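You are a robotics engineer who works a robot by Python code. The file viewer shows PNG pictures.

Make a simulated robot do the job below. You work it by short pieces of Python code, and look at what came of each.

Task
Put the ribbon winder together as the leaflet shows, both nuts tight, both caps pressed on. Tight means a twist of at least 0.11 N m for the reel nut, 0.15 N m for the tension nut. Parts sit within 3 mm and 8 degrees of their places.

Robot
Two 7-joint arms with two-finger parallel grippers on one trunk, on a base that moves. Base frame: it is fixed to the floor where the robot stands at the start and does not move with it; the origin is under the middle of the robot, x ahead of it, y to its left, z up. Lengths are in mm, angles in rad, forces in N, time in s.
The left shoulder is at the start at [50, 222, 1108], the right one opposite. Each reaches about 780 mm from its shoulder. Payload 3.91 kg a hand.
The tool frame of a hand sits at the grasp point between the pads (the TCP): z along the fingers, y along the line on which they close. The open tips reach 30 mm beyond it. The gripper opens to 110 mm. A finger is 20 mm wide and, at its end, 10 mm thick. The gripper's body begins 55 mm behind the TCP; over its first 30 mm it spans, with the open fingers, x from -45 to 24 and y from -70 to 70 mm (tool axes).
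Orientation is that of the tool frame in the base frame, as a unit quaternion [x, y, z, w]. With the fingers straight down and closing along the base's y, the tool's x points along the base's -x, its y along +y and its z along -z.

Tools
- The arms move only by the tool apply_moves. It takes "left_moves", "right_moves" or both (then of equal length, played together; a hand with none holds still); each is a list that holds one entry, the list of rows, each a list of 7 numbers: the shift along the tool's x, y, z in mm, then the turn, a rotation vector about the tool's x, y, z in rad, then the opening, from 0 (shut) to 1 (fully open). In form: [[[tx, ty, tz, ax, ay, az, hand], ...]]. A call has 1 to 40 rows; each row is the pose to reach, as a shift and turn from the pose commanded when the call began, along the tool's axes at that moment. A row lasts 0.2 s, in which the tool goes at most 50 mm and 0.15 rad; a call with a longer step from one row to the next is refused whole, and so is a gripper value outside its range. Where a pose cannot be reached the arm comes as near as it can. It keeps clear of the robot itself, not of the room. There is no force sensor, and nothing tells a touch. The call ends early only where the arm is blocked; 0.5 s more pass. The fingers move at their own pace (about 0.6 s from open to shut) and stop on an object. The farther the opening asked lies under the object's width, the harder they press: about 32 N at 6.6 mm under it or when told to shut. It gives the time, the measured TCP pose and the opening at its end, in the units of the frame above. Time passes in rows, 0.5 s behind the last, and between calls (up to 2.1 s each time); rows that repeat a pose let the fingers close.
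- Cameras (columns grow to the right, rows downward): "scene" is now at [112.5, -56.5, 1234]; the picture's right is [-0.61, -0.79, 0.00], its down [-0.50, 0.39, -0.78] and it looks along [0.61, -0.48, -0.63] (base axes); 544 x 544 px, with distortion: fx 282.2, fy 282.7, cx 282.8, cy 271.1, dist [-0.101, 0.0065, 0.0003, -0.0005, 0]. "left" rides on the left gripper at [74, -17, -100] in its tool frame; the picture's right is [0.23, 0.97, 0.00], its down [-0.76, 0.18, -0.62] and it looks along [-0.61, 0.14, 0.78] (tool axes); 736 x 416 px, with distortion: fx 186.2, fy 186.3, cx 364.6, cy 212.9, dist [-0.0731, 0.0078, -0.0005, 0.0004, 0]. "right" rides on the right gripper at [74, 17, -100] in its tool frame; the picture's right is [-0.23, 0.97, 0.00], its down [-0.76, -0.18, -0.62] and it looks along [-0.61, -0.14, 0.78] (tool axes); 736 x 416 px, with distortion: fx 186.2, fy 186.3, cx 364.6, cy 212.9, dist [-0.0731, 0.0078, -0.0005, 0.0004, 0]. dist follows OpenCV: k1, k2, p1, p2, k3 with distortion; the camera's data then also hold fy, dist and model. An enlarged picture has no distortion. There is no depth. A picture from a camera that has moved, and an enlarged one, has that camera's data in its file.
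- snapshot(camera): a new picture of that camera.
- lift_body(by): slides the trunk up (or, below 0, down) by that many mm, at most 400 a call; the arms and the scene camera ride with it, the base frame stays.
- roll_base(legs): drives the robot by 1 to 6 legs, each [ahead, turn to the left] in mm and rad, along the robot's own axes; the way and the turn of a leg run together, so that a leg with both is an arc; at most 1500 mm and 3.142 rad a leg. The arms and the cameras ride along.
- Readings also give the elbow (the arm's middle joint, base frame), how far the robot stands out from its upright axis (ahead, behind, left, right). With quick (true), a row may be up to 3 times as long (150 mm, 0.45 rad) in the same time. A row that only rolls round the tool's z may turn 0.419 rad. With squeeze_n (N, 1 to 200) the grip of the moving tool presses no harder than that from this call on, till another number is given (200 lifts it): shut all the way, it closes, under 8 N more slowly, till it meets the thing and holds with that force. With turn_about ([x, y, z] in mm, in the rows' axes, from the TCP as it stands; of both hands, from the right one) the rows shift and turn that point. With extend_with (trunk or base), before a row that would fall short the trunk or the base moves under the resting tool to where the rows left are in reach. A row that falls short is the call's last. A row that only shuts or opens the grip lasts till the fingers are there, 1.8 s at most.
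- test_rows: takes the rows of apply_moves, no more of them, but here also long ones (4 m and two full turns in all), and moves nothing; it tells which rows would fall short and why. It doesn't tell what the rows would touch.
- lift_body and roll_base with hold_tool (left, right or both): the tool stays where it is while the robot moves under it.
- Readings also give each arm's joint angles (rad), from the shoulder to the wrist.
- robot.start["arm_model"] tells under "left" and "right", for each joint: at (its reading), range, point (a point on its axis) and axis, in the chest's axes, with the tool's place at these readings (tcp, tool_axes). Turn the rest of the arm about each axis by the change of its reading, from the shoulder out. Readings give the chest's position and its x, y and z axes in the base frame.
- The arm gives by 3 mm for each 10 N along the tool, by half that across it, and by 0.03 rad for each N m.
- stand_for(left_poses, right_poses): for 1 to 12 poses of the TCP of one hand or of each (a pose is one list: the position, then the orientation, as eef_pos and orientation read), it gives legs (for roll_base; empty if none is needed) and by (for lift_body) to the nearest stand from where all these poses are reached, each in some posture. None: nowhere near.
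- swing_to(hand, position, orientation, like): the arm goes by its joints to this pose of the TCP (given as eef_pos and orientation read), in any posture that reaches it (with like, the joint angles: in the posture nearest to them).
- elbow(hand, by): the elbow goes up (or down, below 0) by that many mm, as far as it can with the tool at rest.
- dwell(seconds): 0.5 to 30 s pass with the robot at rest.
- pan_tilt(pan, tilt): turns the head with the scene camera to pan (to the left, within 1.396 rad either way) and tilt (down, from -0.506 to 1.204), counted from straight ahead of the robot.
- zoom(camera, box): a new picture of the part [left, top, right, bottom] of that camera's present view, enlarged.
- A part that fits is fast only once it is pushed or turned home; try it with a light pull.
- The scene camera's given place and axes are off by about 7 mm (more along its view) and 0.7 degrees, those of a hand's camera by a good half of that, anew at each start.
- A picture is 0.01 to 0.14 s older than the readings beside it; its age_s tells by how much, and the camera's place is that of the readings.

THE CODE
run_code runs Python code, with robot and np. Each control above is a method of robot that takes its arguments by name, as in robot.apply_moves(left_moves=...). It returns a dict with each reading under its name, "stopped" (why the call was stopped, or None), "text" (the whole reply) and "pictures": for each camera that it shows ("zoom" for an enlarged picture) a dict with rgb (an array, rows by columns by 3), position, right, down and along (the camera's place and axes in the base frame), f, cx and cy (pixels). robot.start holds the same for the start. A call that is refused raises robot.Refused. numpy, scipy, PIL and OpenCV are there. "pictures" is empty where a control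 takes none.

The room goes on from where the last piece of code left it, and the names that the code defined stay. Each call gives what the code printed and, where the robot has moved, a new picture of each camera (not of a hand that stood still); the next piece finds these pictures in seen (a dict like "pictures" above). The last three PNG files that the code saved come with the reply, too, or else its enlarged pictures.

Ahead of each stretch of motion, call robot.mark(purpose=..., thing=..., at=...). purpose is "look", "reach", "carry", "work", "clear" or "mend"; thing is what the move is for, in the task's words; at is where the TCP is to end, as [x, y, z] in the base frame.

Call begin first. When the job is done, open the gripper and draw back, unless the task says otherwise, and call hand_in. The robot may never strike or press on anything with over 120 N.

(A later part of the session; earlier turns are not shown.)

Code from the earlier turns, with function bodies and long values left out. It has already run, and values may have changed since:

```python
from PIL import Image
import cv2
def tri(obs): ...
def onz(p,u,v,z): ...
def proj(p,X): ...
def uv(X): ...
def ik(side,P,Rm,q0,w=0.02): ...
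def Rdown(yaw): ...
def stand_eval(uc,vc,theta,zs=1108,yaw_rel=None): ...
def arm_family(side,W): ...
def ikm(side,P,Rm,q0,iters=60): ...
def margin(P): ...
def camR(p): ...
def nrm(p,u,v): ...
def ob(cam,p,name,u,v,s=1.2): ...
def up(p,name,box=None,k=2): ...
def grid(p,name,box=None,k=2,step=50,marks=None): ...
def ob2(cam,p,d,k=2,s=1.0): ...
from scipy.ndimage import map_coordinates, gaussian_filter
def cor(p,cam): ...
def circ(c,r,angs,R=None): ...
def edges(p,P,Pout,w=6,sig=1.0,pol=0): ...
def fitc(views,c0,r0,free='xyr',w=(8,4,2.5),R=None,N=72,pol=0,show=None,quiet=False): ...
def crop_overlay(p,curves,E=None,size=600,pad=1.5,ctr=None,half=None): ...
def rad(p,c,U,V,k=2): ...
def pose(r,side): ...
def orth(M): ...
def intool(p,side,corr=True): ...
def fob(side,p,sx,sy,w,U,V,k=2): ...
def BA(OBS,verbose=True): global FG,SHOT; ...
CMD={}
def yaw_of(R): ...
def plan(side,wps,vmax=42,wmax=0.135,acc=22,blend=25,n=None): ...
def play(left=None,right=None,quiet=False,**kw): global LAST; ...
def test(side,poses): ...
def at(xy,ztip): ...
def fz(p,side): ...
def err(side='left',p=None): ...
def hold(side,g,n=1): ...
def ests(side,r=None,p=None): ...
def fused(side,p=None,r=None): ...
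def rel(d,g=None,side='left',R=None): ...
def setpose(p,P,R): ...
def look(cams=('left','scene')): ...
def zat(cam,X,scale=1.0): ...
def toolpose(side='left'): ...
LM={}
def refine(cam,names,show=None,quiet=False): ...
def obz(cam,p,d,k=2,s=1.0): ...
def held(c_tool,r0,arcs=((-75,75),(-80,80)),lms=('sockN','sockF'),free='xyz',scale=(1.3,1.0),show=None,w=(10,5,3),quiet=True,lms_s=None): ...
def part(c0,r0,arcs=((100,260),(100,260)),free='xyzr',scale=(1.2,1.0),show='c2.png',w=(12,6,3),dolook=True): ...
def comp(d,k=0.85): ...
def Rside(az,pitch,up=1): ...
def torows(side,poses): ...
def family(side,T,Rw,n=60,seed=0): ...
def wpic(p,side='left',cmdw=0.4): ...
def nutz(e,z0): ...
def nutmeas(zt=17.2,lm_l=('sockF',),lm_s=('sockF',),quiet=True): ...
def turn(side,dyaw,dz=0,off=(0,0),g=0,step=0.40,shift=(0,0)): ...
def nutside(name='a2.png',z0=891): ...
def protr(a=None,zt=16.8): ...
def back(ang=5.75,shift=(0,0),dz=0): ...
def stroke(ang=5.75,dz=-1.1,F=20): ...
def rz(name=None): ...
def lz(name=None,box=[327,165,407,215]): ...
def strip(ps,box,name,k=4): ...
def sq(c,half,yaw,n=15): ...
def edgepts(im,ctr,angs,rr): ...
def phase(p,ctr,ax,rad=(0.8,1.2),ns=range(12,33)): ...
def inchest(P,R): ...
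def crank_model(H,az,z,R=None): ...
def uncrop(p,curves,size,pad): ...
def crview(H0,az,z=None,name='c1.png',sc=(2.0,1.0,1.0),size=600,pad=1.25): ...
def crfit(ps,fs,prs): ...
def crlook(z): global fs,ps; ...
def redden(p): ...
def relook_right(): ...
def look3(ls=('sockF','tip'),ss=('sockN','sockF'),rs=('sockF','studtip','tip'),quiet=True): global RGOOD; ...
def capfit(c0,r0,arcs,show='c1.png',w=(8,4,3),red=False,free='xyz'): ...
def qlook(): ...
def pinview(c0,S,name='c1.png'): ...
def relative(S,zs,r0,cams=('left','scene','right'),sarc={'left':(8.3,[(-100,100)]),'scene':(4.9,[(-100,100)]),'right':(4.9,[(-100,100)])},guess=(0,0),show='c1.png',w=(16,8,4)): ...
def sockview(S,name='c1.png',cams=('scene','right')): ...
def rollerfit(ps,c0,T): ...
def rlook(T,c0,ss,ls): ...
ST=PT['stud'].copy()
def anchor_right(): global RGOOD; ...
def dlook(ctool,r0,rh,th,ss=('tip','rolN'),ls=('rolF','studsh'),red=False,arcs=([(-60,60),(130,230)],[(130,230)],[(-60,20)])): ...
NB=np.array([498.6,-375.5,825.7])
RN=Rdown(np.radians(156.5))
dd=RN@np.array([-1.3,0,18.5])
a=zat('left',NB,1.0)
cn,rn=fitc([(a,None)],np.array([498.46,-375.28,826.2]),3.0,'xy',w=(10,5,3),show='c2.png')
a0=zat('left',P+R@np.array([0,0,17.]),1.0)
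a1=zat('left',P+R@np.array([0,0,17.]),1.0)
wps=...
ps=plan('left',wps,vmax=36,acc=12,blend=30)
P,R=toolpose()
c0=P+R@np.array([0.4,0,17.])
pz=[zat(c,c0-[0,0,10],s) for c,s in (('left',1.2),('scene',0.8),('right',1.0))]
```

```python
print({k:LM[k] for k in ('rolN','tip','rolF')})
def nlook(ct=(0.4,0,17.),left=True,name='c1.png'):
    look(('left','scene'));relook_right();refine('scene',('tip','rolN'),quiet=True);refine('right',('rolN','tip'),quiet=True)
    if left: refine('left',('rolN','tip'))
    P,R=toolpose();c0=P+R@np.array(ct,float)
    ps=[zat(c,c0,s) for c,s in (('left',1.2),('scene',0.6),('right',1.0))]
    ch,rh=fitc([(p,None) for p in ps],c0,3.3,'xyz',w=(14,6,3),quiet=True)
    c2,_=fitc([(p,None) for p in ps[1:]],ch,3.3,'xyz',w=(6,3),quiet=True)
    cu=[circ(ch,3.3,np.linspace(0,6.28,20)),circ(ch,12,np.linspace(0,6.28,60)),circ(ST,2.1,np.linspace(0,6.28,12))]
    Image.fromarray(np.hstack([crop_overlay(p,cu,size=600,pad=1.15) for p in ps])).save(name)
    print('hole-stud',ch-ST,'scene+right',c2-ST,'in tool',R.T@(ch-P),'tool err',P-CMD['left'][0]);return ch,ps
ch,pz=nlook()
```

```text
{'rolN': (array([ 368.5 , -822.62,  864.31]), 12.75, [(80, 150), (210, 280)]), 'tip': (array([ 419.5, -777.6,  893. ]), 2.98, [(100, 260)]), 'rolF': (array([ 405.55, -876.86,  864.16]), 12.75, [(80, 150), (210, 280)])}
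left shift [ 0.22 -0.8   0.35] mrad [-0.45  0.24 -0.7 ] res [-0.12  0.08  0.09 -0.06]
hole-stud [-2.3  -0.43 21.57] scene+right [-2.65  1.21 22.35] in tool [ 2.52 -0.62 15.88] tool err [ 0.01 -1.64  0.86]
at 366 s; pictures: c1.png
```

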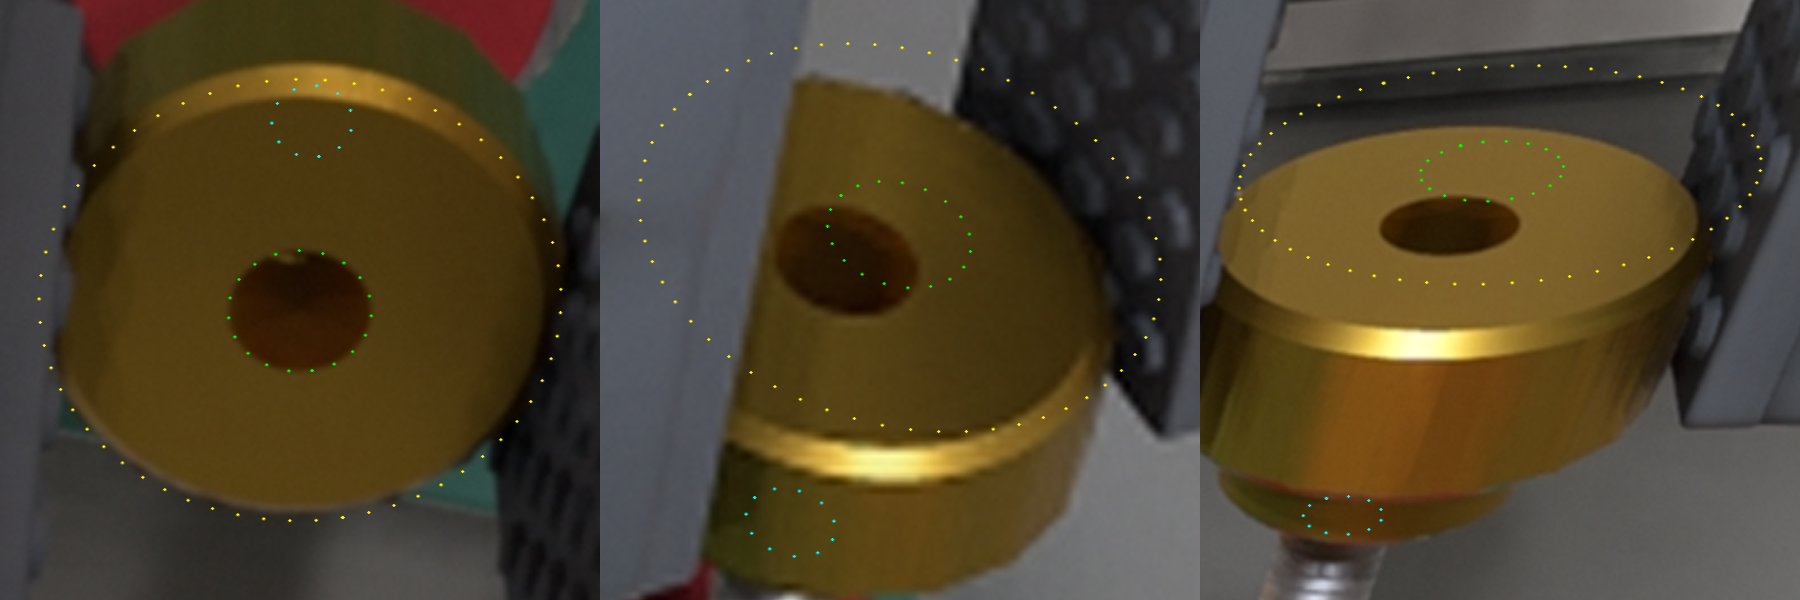

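```python
from scipy import ndimage as ndi
def holeblob(p,c0,rad=7.5):
    im=p['rgb'].astype(float);g=gaussian_filter(im[:,:,1],1.2)
    poly=proj(p,circ(c0,rad,np.linspace(0,6.283,40)))
    m=np.zeros(g.shape,np.uint8);cv2.fillPoly(m,[np.round(poly-.5).astype(np.int32)],1);m=m>0
    yel=(im[:,:,0]>im[:,:,2]*1.5)
    v=g[m&yel];hi=np.percentile(v,70);lo=np.percentile(v,6)
    b=(g<(hi*0.55+lo*0.45))&m&yel;b=ndi.binary_opening(ndi.binary_fill_holes(b),iterations=2)
    lab,n=ndi.label(b);k=1+np.argmax(ndi.sum(b,lab,range(1,n+1)))
    cnt,_=cv2.findContours((lab==k).astype(np.uint8),cv2.RETR_EXTERNAL,cv2.CHAIN_APPROX_NONE)
    (x,y),_,_=cv2.fitEllipse(cv2.convexHull(cnt[0]))
    return x+.5,y+.5
def nfit(ps,c0,name='c1.png'):
    obs=[(p,*holeblob(p,c0)) for p in ps]
    X,res=tri(obs);X2,res2=tri(obs[1:]);X3,_=tri([obs[0],obs[2]])
    ch,_=fitc([(p,None) for p in ps],X,3.25,'xyz',w=(4,2.5),quiet=True)
    cu=[circ(ch,3.25,np.linspace(0,6.28,20)),circ(ch,11.2,np.linspace(0,6.28,60)),circ(ST,2.1,np.linspace(0,6.28,12))]
    Image.fromarray(np.hstack([crop_overlay(p,cu,size=600,pad=1.25) for p in ps])).save(name)
    P,R=toolpose()
    print('blob',X-ST,res,'scene+right',X2-ST,res2,'left+right',X3-ST,'fit',ch-ST,'in tool',R.T@(ch-P),'tool err',P-CMD['left'][0]);return ch
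ch=nfit(pz,ST+[0,0,20])
```

```text
blob [ 0.31 -0.83 17.3 ] [0.01, 0.05, 0.04] scene+right [ 0.29 -0.81 17.32] [0.05, 0.05] left+right [ 0.27 -0.84 17.35] fit [ 0.37 -0.86 17.32] in tool [-0.11  0.05 20.12] tool err [ 0.01 -1.64  0.86]
at 366 s; pictures: c1.png
```

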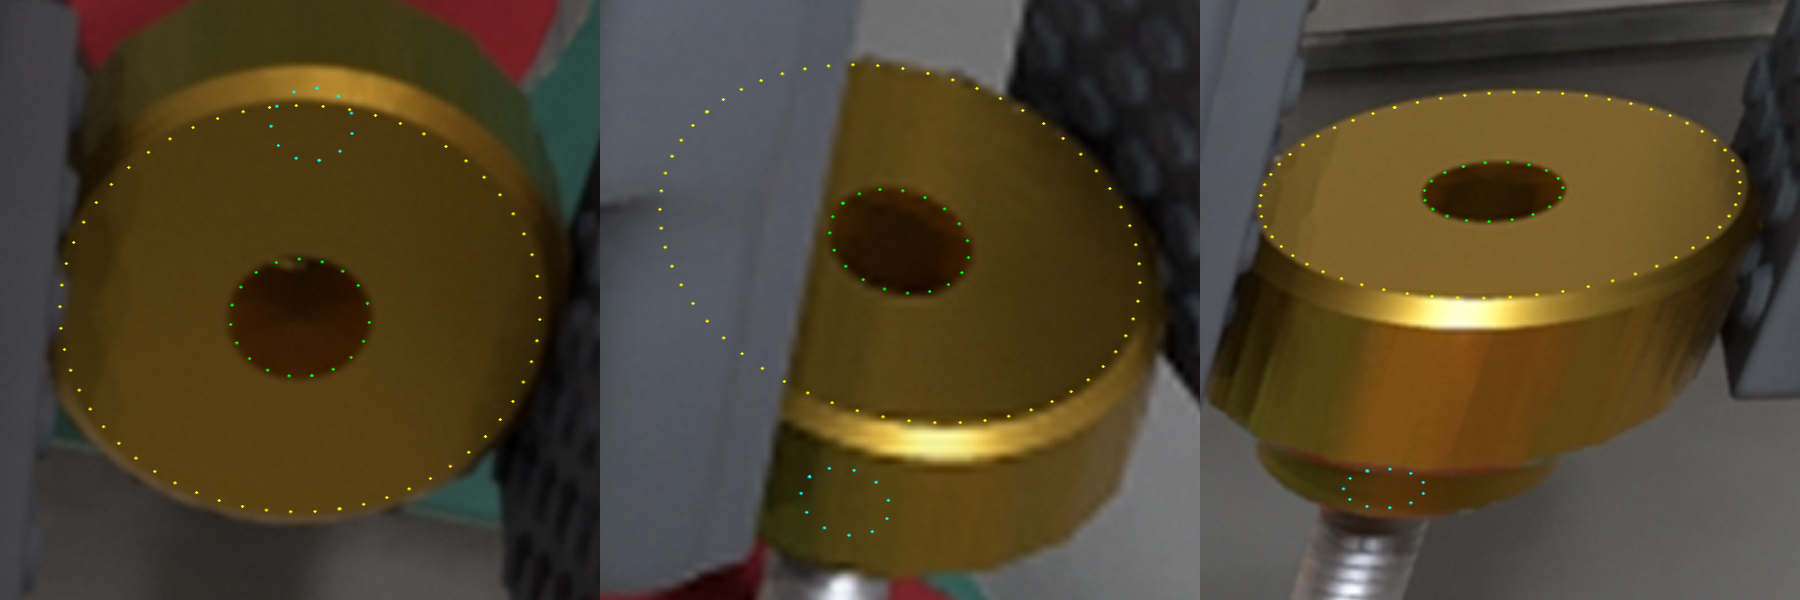

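```python
def nlook(ct=(0,0,20.1),left=True,name='c1.png'):
    look(('left','scene'));relook_right();refine('scene',('tip','rolN'),quiet=True);refine('right',('rolN','tip'),quiet=True)
    if left: refine('left',('rolN','tip'),quiet=True)
    P,R=toolpose();c0=P+R@np.array(ct,float)
    ps=[zat(c,c0,s) for c,s in (('left',1.2),('scene',0.6),('right',1.0))]
    return nfit(ps,c0,name),ps
r=play([rel([-0.2,0.5,-3.4])])
ch,pz=nlook()
```

```text
left t 366.2 rows 1 pos [ 359.4 -912.1  904.1] err [-0.6  -1.7   0.75] rot err [0.0004, 0.002, -0.0027] w 23.5 q [1.243, -0.028, -1.281, 0.852, 1.131, -1.569, 1.435] elbow [417.4, -628.7, 1104.0] chest [79.4, -448.9, 1192.7]
blob [ 0.22  0.5  14.04] [0.07, 0.09, 0.02] scene+right [ 0.1   0.62 14.12] [0.03, 0.03] left+right [ 0.31  0.46 14.01] fit [ 0.32  0.46 14.05] in tool [ 0.01  0.   20.1 ] tool err [ 0.3  -0.82  0.97]
at 366 s; pictures: scene, left, c1.png
```

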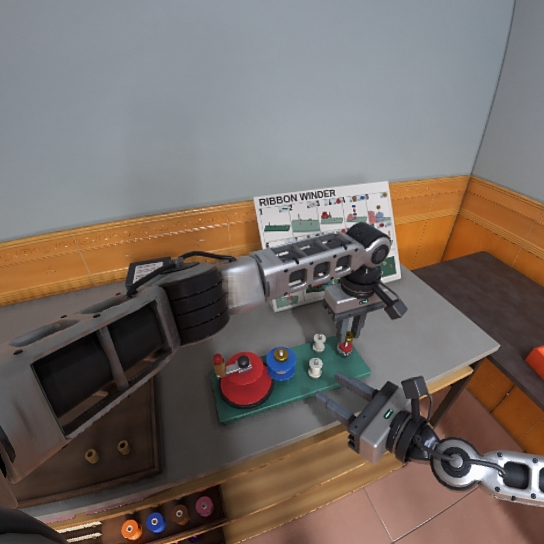

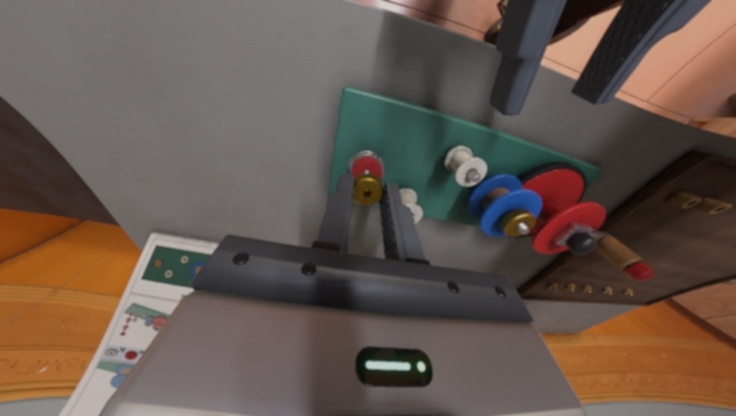

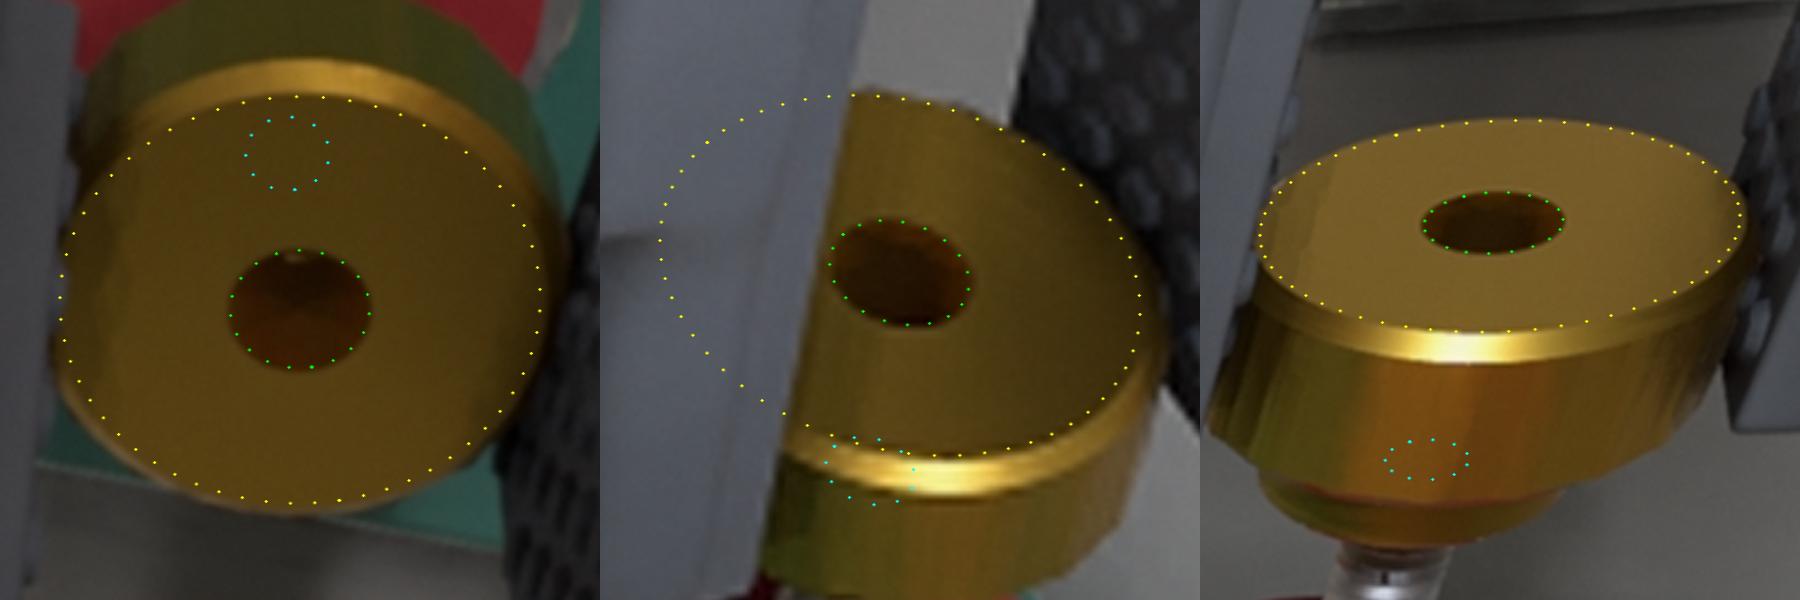

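```python
r=play(plan('left',[rel([-0.15,-0.3,-8.0])],vmax=4,acc=6))
ch,pz=nlook()
```

```text
left t 367.2 rows 3 pos [ 360.6 -911.4  897.3] err [ 0.75 -0.7   1.95] rot err [0.0, 0.0, -0.0027] w 23.5 q [1.232, -0.035, -1.285, 0.833, 1.124, -1.553, 1.426] elbow [418.1, -628.3, 1102.4] chest [79.3, -448.9, 1192.7]
blob [0.42 0.06 6.66] [0.04, 0.03, 0.02] scene+right [0.39 0.07 6.67] [0.02, 0.02] left+right [0.44 0.04 6.66] fit [0.5  0.02 6.66] in tool [ 0.07 -0.04 19.95] tool err [ 0.7  -0.94  1.43]
at 367 s; pictures: scene, left, c1.png
```

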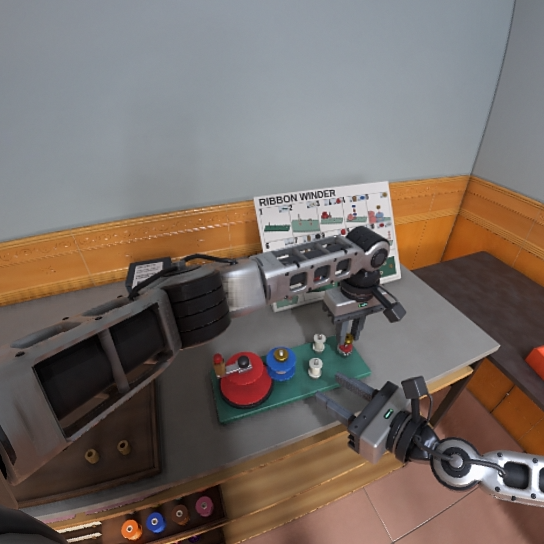

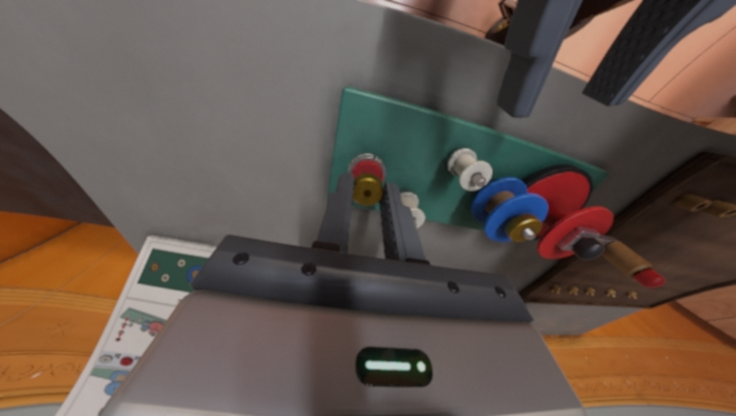

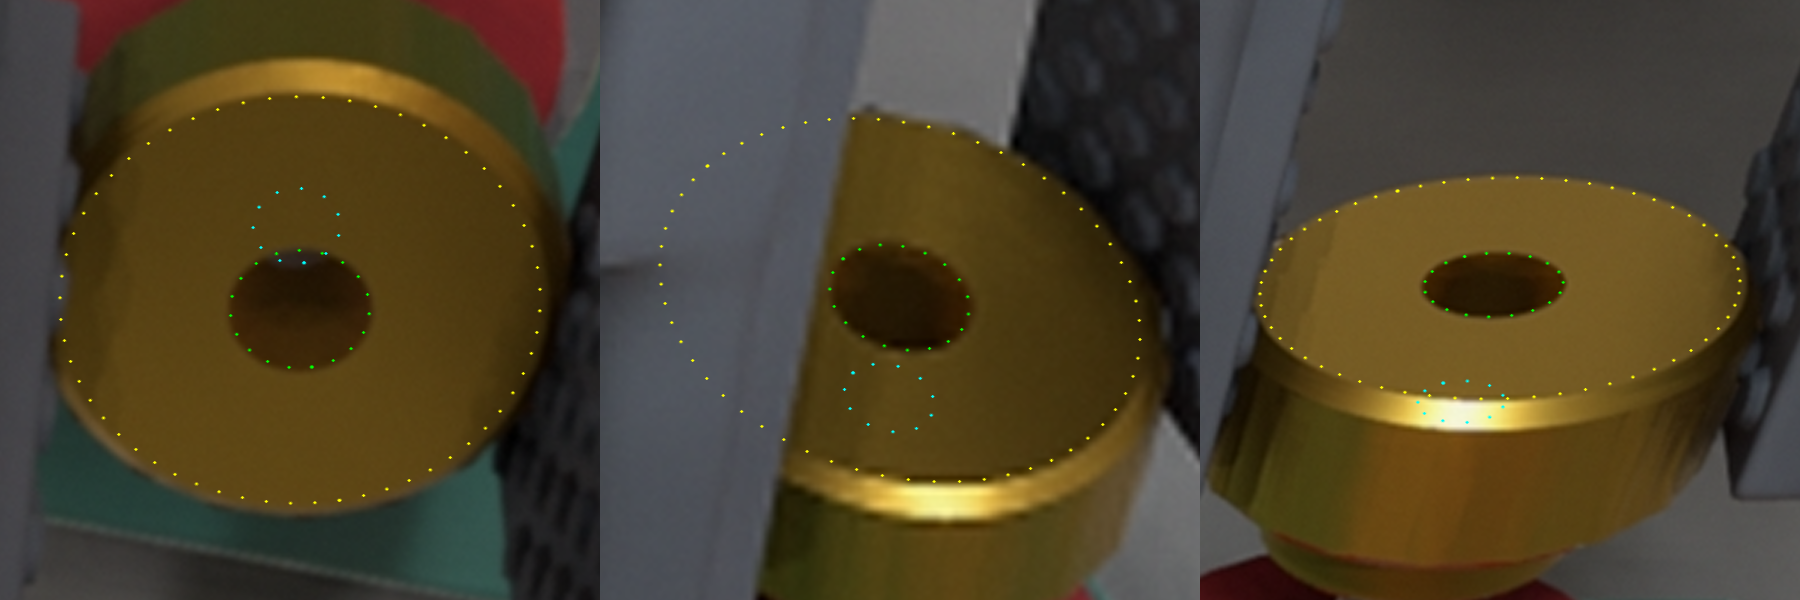

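```python
r=play(plan('left',[rel([-0.2,0,-8.5])],vmax=4,acc=6))
look(('left','scene'));relook_right();refine('scene',('tip','rolN'),quiet=True);refine('right',('rolN','tip'),quiet=True)
P,R=toolpose();c0=P+R@np.array([0,0,20.]);print(c0-ST,P-CMD['left'][0])
pz=[zat(c,c0-[0,0,8],s) for c,s in (('left',1.0),('right',0.8))]
Image.fromarray(np.vstack([p['rgb'] for p in pz])).save('a.png')
```

```text
left t 368.0 rows 3 pos [ 360.4 -911.4  890.5] err [ 0.75 -0.7   3.65] rot err [-0.0059, 0.0012, -0.0027] w 23.5 q [1.22, -0.038, -1.286, 0.826, 1.115, -1.538, 1.422] elbow [417.8, -627.4, 1097.2] chest [79.2, -448.7, 1192.8]
[-0.3   0.36 -0.61] [ 0.02 -0.52  2.71]
at 368 s; pictures: scene, left, a.png
```

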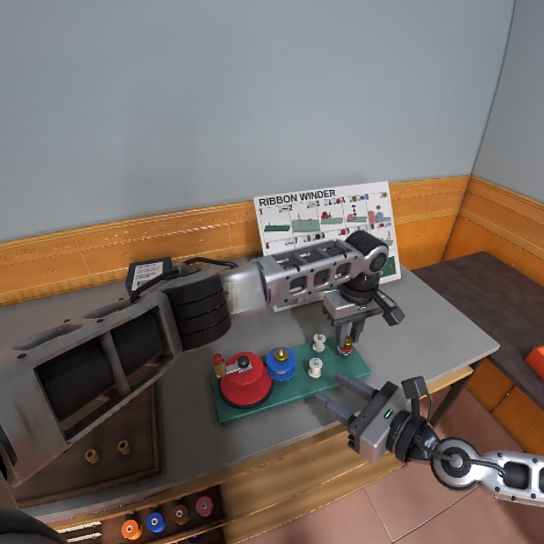

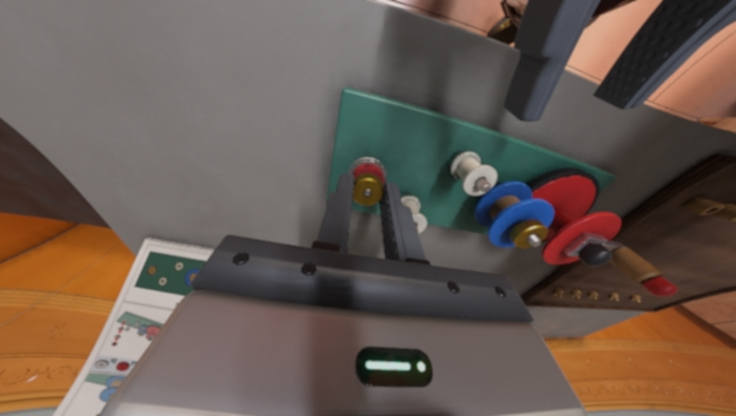

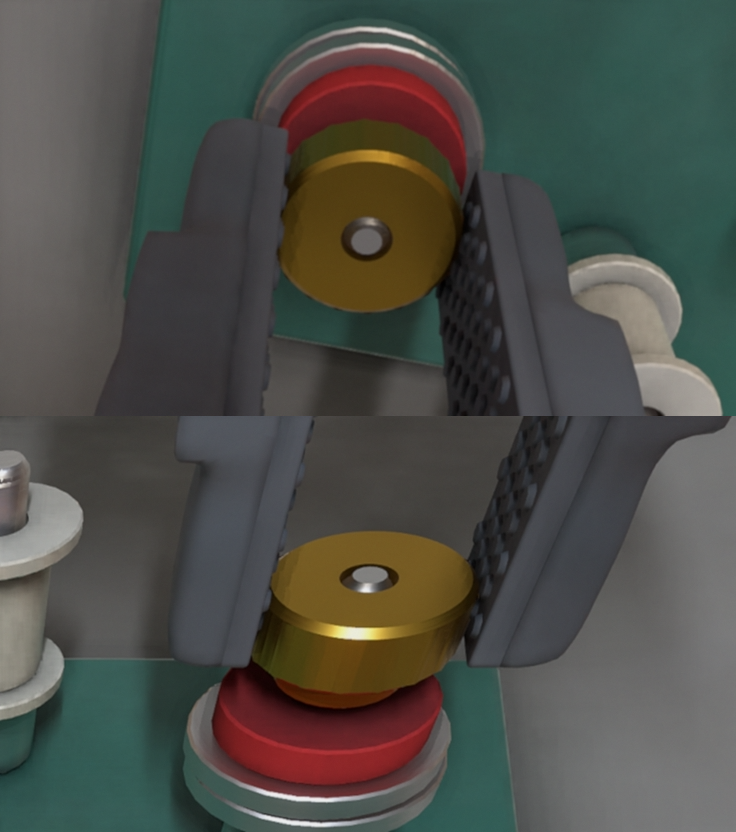

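```python
def prot(ztop,name='c1.png',zoomr=True):
    look(('left',));P,R=toolpose()
    p=zat('left',np.array([ST[0],ST[1],ztop]),0.7)
    g=p['rgb'].astype(float)
    # stud tip: grey blob near the axis
    u=proj(p,ST)[0];yy,xx=np.mgrid[:g.shape[0],:g.shape[1]]
    m=((xx-u[0])**2+(yy-u[1])**2<55**2)&(g[:,:,2]>0.72*g[:,:,0])
    m=ndi.binary_opening(m,iterations=3);lab,n=ndi.label(m);k=1+np.argmax(ndi.sum(m,lab,range(1,n+1)));cy,cx=ndi.center_of_mass(lab==k)
    c0=onz(p,cx+.5,cy+.5,ST[2])
    ct,_=fitc([(p,[(100,260)])],c0,2.1,'xy',w=(8,4,2.5),quiet=True)
    cn,_=fitc([(p,[(-45,45)])],np.array([ct[0],ct[1],ztop]),11.3,'z',w=(9,5,2.5),quiet=True)
    cf,_=fitc([(p,[(140,220)])],np.array([ct[0],ct[1],ztop-1]),12.3,'z',w=(9,5,2.5),quiet=True)
    an=np.linspace(0,6.28,60)
    im=crop_overlay(p,[circ(ct,2.1,an[::4]),circ(cn,11.3,an),circ(cf,12.3,an)],size=600,pad=1.2)
    ims=[im]
    if zoomr:
        relook_right();refine('right',('rolN','tip'))
        q=zat('right',np.array([ST[0],ST[1],857.]),0.8);ims.append(cv2.resize(q['rgb'],(1062,600)))
    Image.fromarray(np.hstack(ims)).save(name)
    print('tip',ct-ST,'nut top (near edge)',round(cn[2],2),'(far)',round(cf[2]+1,2),'top in tool z',round(P[2]-cn[2],2),'tool err',P-CMD['left'][0])
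    return cn[2],p
z0,pp=prot(869.8,'c2.png')
robot.mark(purpose="work",thing="tension nut",at=at(ST[:2],857).round(1).tolist())
r=play(turn('left',-4.35,-0.6))
z1,pp=prot(z0-0.7)
```

```text
right shift [-0.08 -0.12  0.65] mrad [ 0.07 -0.02 -0.34] res [ 0.06 -0.04 -0.05  0.03]
tip [-0.49  0.36  0.  ] nut top (near edge) 869.42 (far) 870.26 top in tool z 20.14 tool err [ 0.02 -0.52  2.71]
left t 371.0 rows 13 pos [ 359.5 -911.6  889.5] err [-0.15 -0.9   3.25] rot err [-0.0014, 0.0014, -0.0003] w 23.5 q [1.335, -0.017, -1.555, 0.829, 1.382, -1.422, -2.887] elbow [425.3, -631.3, 1124.5] chest [78.9, -448.7, 1193.7]
right shift [-0.23 -0.07  0.47] mrad [ 0.06 -0.04 -0.2 ] res [ 0.04 -0.01 -0.04  0.01]
tip [-0.35 -2.6   0.  ] nut top (near edge) 869.79 (far) 869.05 top in tool z 19.02 tool err [ 0.04 -0.37  2.56]
at 371 s; pictures: scene, left, c2.png, c1.png
```

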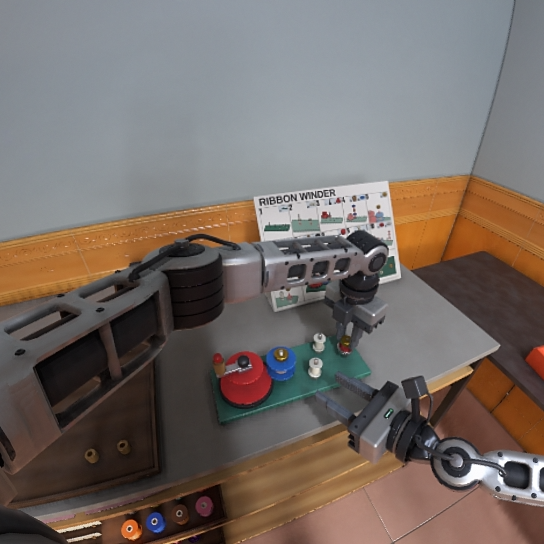

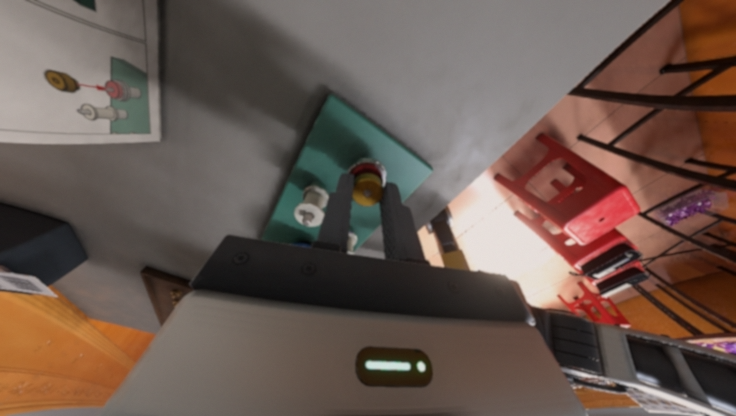

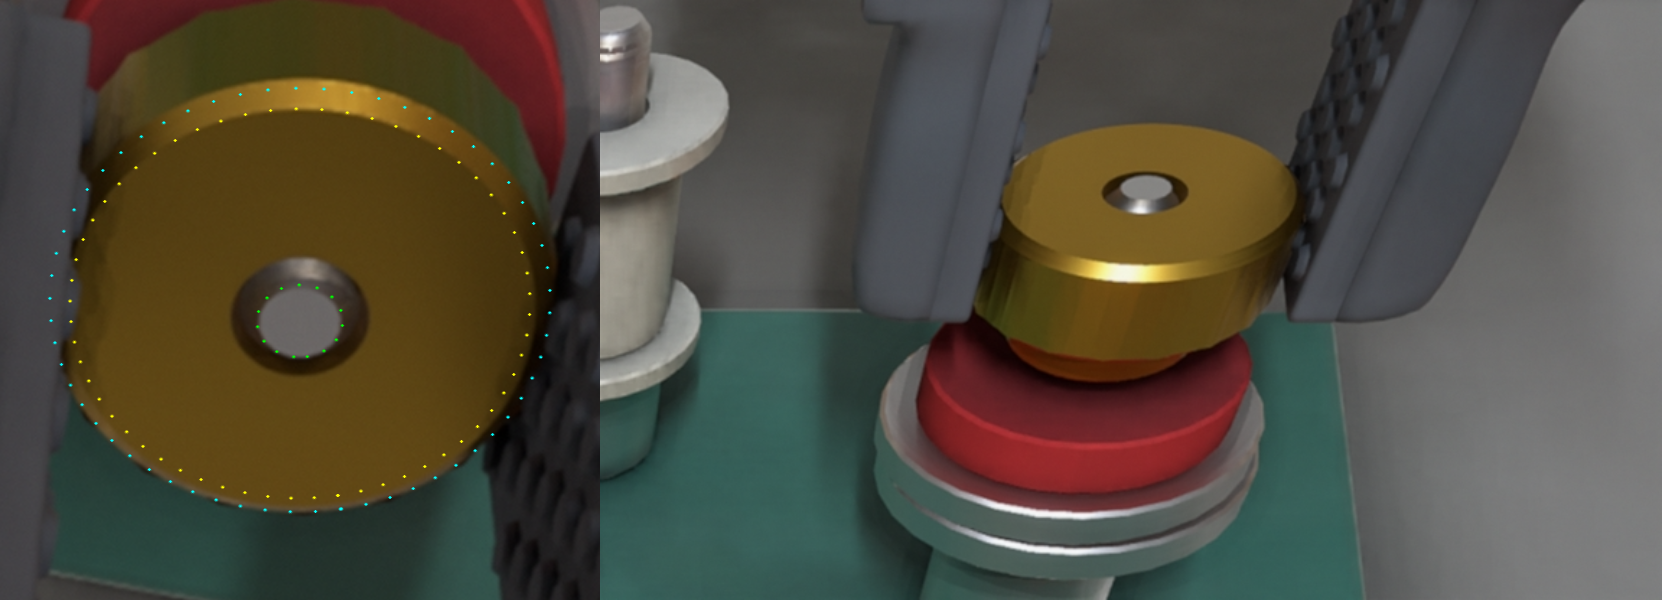

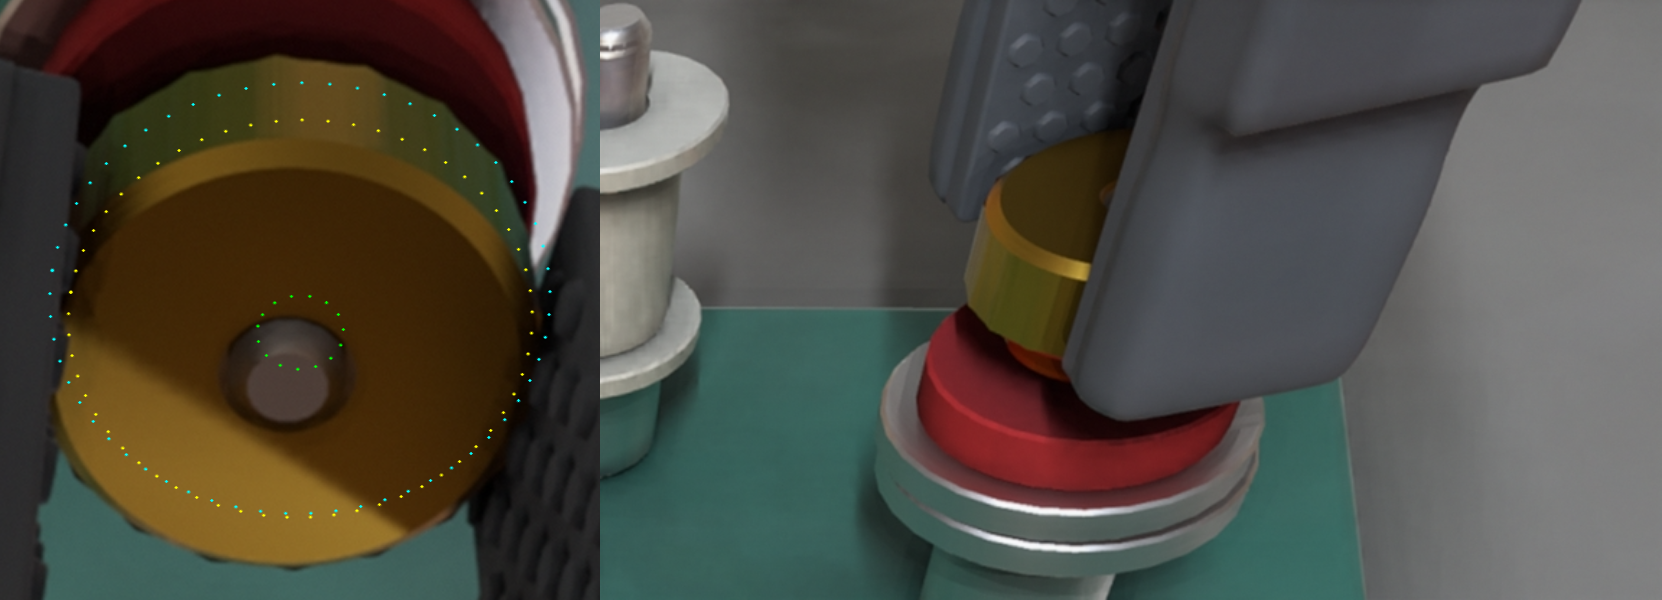

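```python
def prot(ztop,name='c1.png',zoomr=True):
    look(('left',));P,R=toolpose()
    p=zat('left',np.array([ST[0],ST[1],ztop]),0.7)
    g=np.stack([gaussian_filter(p['rgb'][:,:,i].astype(float),1.5) for i in range(3)],-1)
    # nut top: search the centre that puts both chamfer edge and far silhouette on strong edges
    G=np.sqrt(sum(ndi.sobel(g[:,:,i],0)**2+ndi.sobel(g[:,:,i],1)**2 for i in range(3)))
    dc=np.array(p['position'])-ST;a0=np.arctan2(dc[1],dc[0])
    def score(c,r,lo,hi):
        q=proj(p,circ(c,r,a0+np.radians(np.linspace(lo,hi,25))))-.5
        return np.mean(np.sqrt(map_coordinates(G,[q[:,1],q[:,0]],order=1,mode='nearest')))
    best=max(((score(c,11.45,-60,60)+score(c-[0,0,1.0],12.45,-60,60)+score(c-[0,0,.6],12.2,130,230),tuple(c)) for dx in np.arange(-2,2.01,.15) for dy in np.arange(-2,2.01,.15) for c in [np.array([ST[0]+dx,ST[1]+dy,ztop])]))
    cn=np.array(best[1]);cn,_=fitc([(p,[(-70,70)])],cn,11.45,'xy',w=(3,2),quiet=True)
    hs=np.arange(ST[2]-ztop-1.5,ST[2]-ztop+1.5,.03)
    sc=[score(cn+[0,0,h],2.1,-180,180) for h in hs];h=hs[int(np.argmax(sc))]
    an=np.linspace(0,6.28,60)
    ims=[crop_overlay(p,[circ(cn+[0,0,h],2.1,an[::4]),circ(cn,11.45,an)],size=600,pad=1.25)]
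    if zoomr:
        relook_right();refine('right',('rolN','tip'))
        q=zat('right',np.array([ST[0],ST[1],857.]),0.8);ims.append(cv2.resize(q['rgb'],(1062,600)))
    Image.fromarray(np.hstack(ims)).save(name)
    print('protrusion',round(h,2),'nut top',round(ST[2]-h,2),'in tool',R.T@(cn-P),'tool err',P-CMD['left'][0])
    return ST[2]-h,p
z1,pp=prot(869.0)
```

```text
right shift [-0.23 -0.07  0.47] mrad [ 0.06 -0.04 -0.22] res [ 0.05 -0.01 -0.04  0.01]
protrusion 1.26 nut top 868.91 in tool [ 0.    0.03 19.81] tool err [ 0.04 -0.37  2.56]
at 371 s; pictures: c1.png
```

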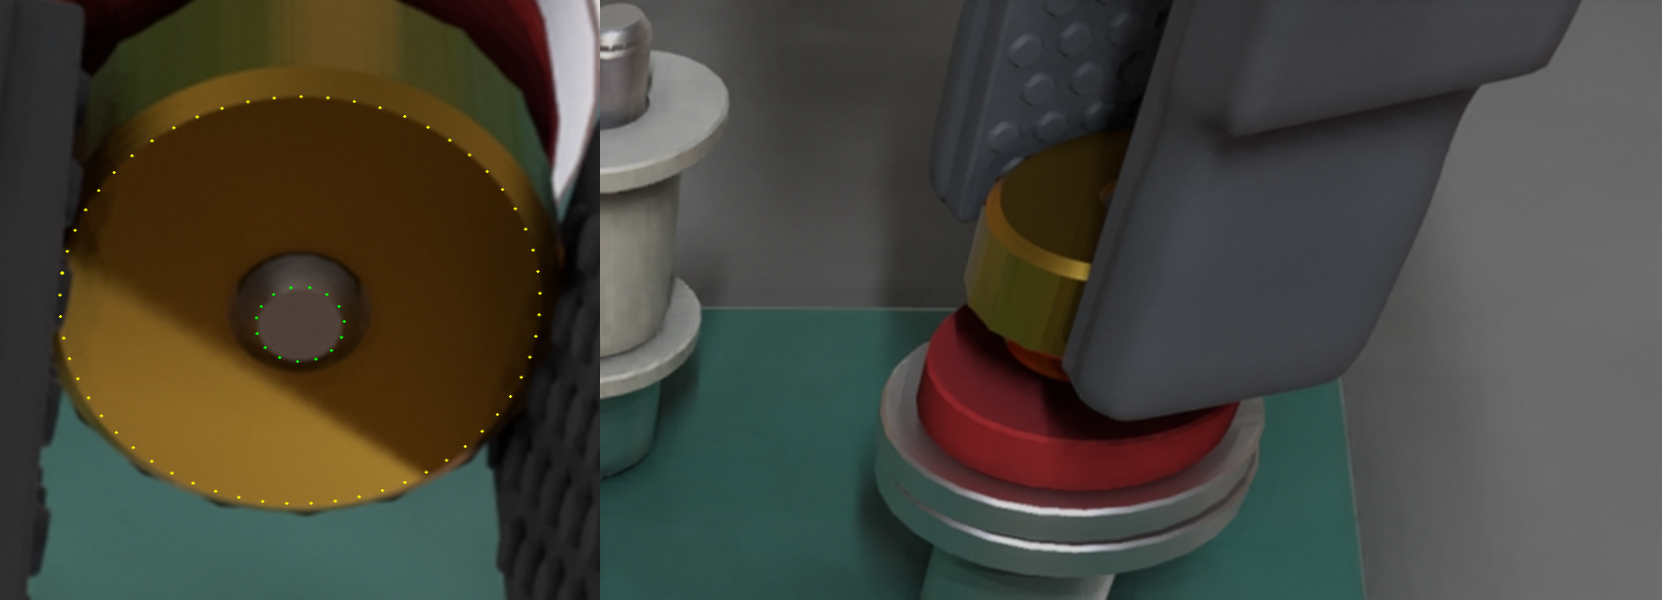

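```python
r=back(5.75,dz=0.3);print(pose(r,'left')[0]-CMD['left'][0],r['left_joint angles'])
r=stroke(5.75,dz=-0.9,F=20)
z2,pp=prot(z1-0.9)
```

```text
[1.95 0.2  0.15] [1.168, -0.054, -1.164, 0.822, 0.997, -1.585, 2.798]
left t 379.8 rows 16 pos [ 359.  -909.4  885.6] err [-0.65  1.3  -0.05] rot err [0.0001, 0.0028, -0.0018] w 23.8 q [1.335, -0.019, -1.56, 0.826, 1.389, -1.422, -2.89] elbow [426.6, -632.2, 1125.4] chest [79.6, -449.2, 1192.4]
right shift [-0.13 -0.36  0.39] mrad [ 0.11  0.05 -0.07] res [ 0.03 -0.   -0.02 -0.  ]
protrusion 2.22 nut top 867.95 in tool [ 1.1   0.07 18.13] tool err [-0.05  0.7   0.49]
at 380 s; pictures: scene, c1.png
```

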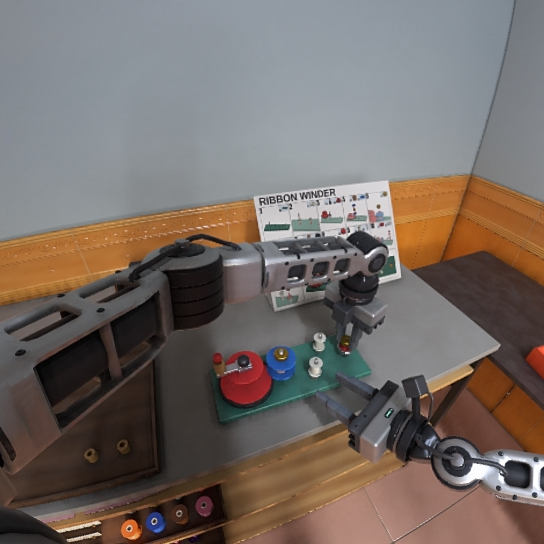

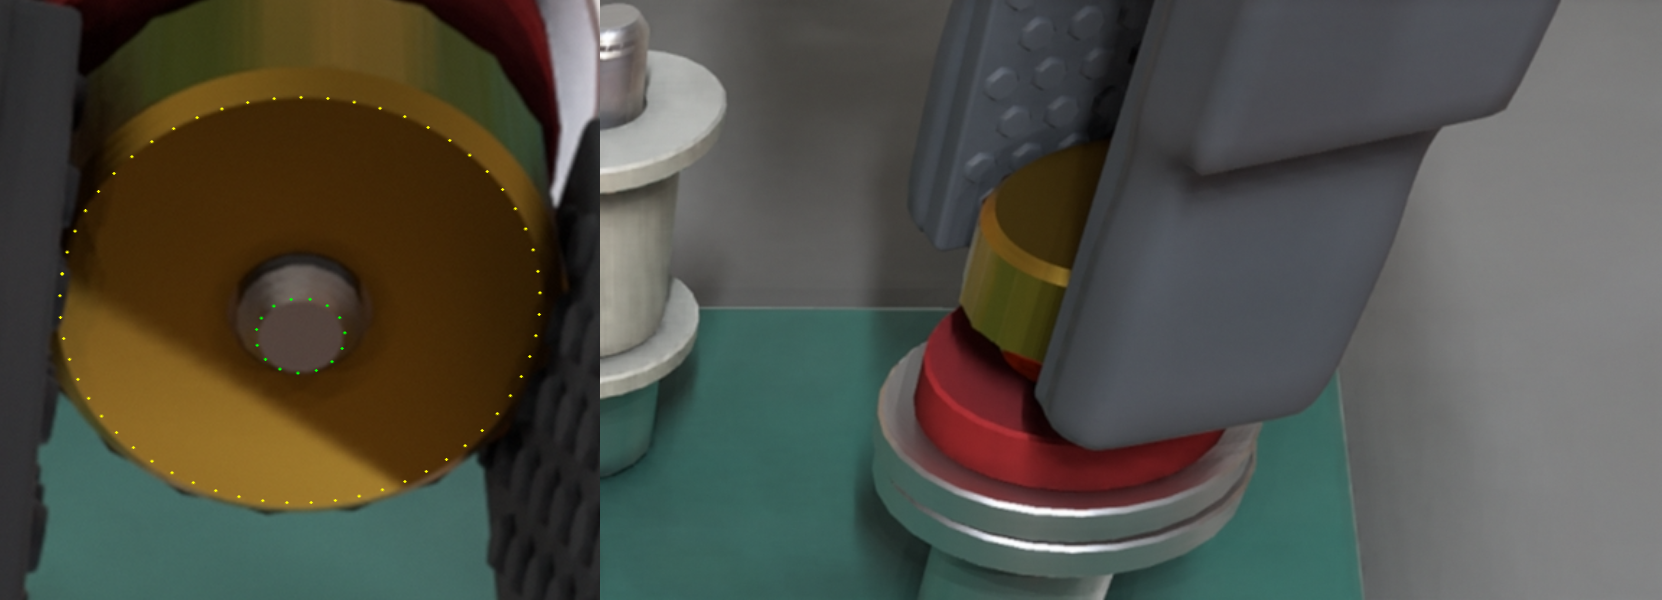

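```python
r=back(5.75,shift=(-0.5,-0.7),dz=0.1);print(pose(r,'left')[0]-CMD['left'][0],r['left_joint angles'])
r=stroke(5.75,dz=-0.95,F=20)
z3,pp=prot(z2-0.92,'c2.png')
r=back(5.75,dz=0.1);print(pose(r,'left')[0]-CMD['left'][0],r['left_joint angles'])
r=stroke(5.75,dz=-0.95,F=20)
z4,pp=prot(z3-0.92)
```

```text
[ 0.55 -0.7   2.35] [1.173, -0.058, -1.171, 0.817, 1.002, -1.585, 2.8]
left t 388.4 rows 16 pos [ 359.4 -911.2  886.9] err [0.25 0.2  2.1 ] rot err [0.0028, -0.0029, -0.0003] w 23.7 q [1.321, -0.03, -1.532, 0.808, 1.358, -1.436, -2.899] elbow [420.5, -634.2, 1119.0] chest [79.3, -449.9, 1192.9]
right shift [-0.02 -0.35  0.54] mrad [ 0.09  0.06 -0.24] res [ 0.05 -0.03 -0.04  0.02]
protrusion 3.2 nut top 866.97 in tool [-0.2   0.   19.37] tool err [ 0.01 -0.23  1.6 ]
[-0.25  0.2   2.2 ] [1.178, -0.056, -1.194, 0.817, 1.019, -1.573, 2.805]
left t 397.0 rows 16 pos [ 359.  -911.8  884.7] err [-0.15 -0.4   0.75] rot err [0.0028, -0.0001, 0.0025] w 24.4 q [1.321, -0.031, -1.539, 0.805, 1.361, -1.429, -2.896] elbow [421.8, -634.4, 1120.1] chest [79.4, -450.0, 1193.3]
right shift [ 0.06 -0.25  0.5 ] mrad [ 0.09  0.04 -0.23] res [ 0.04 -0.03 -0.03  0.02]
protrusion 3.91 nut top 866.26 in tool [-0.81  0.07 18.81] tool err [ 0.12 -0.57  0.91]
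at 397 s; pictures: scene, c2.png, c1.png
```

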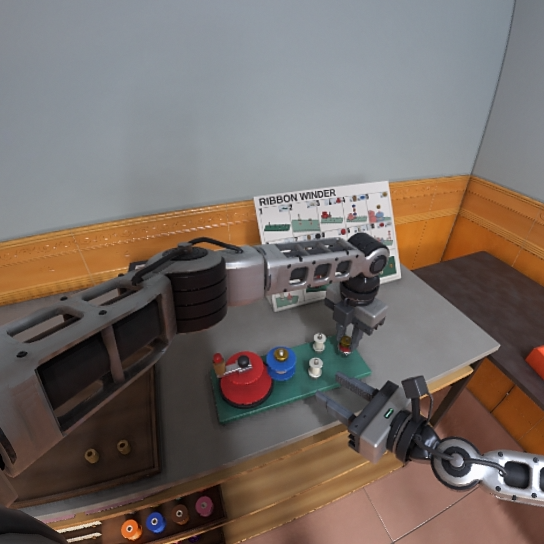

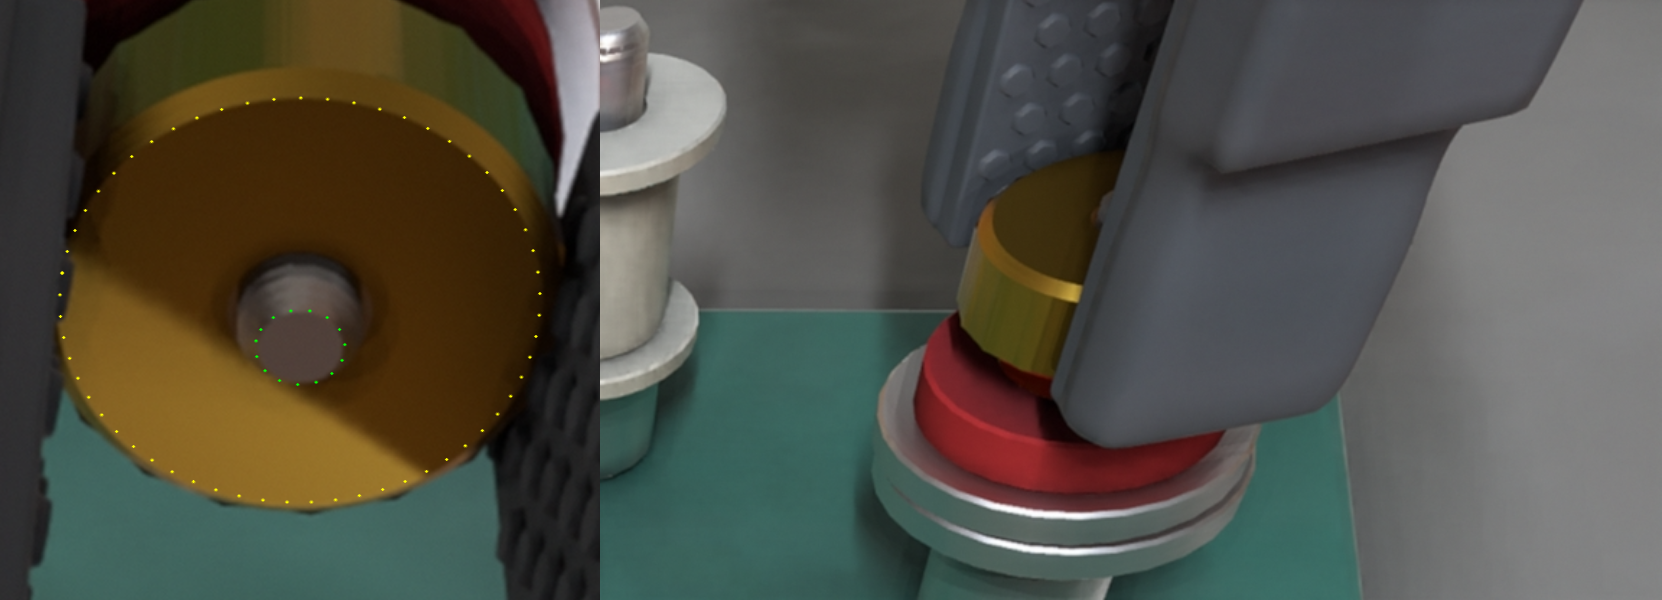

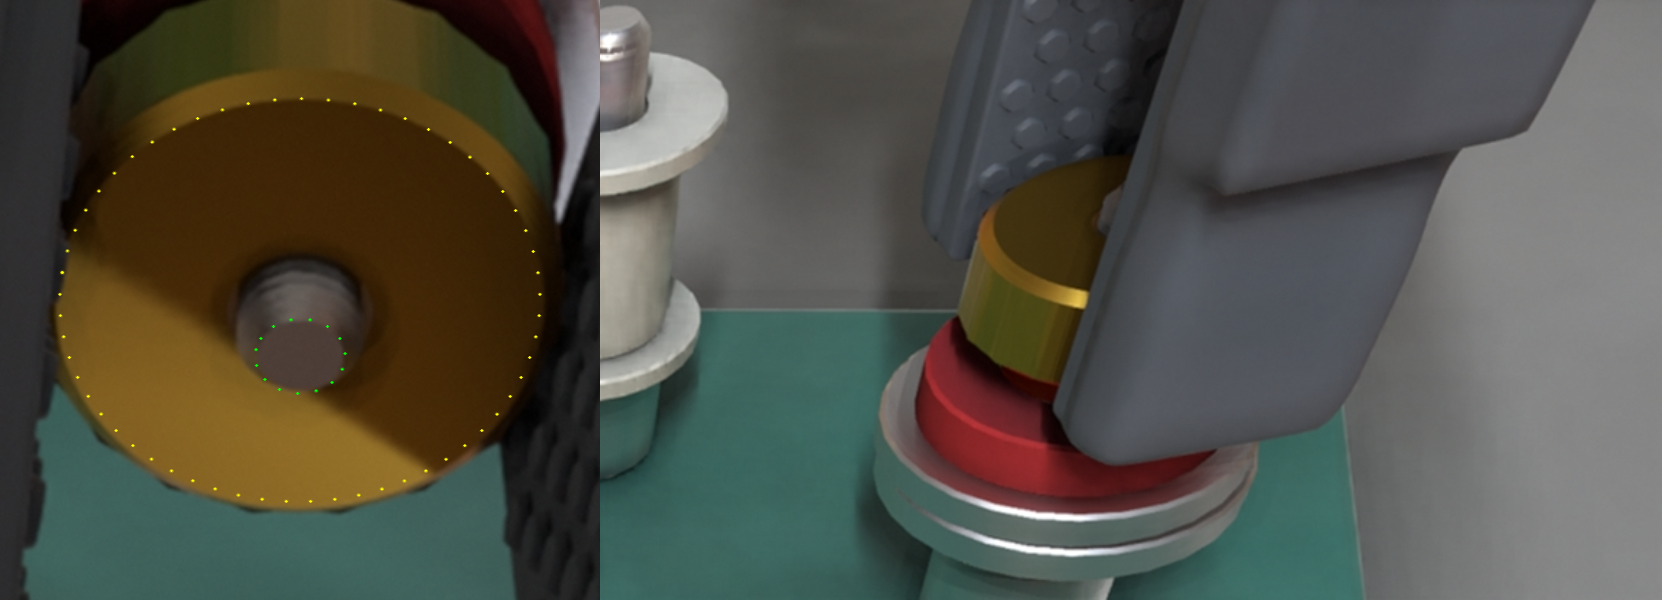

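```python
q=zat('right',np.array([ST[0]-3,ST[1]+6,854.]),0.5)
im=q['rgb'].astype(float);im=255*(im/255)**0.55
an=np.linspace(0,6.28,48)
axy=np.array([ST[0],ST[1]])
out=cv2.resize(im.astype(np.uint8),None,fx=2,fy=2,interpolation=cv2.INTER_CUBIC)
Image.fromarray(out).save('a.png')
o2=out.copy()
for (z,r_,col) in ((z4,11.45,(0,255,0)),(z4-8.5,12.5,(0,255,255)),(852,7.5,(255,255,0)),(852,13.6,(255,255,255))):
    for u in proj(q,circ(np.r_[axy,z],r_,an)): cv2.circle(o2,(int(u[0]*2),int(u[1]*2)),2,col,-1)
Image.fromarray(o2).save('b.png')
look(('scene',));refine('scene',('tip','rolN'))
s=zat('scene',np.array([ST[0],ST[1],857.]),0.5);up((255*(s['rgb']/255.)**0.6).astype(np.uint8),'c.png',k=2)
```

```text
scene shift [ 0.16 -0.19 -0.41] mrad [ 0.02 -0.14 -0.07] res [ 0.07  0.04 -0.07 -0.04]
at 397 s; pictures: a.png, b.png, c.png
```

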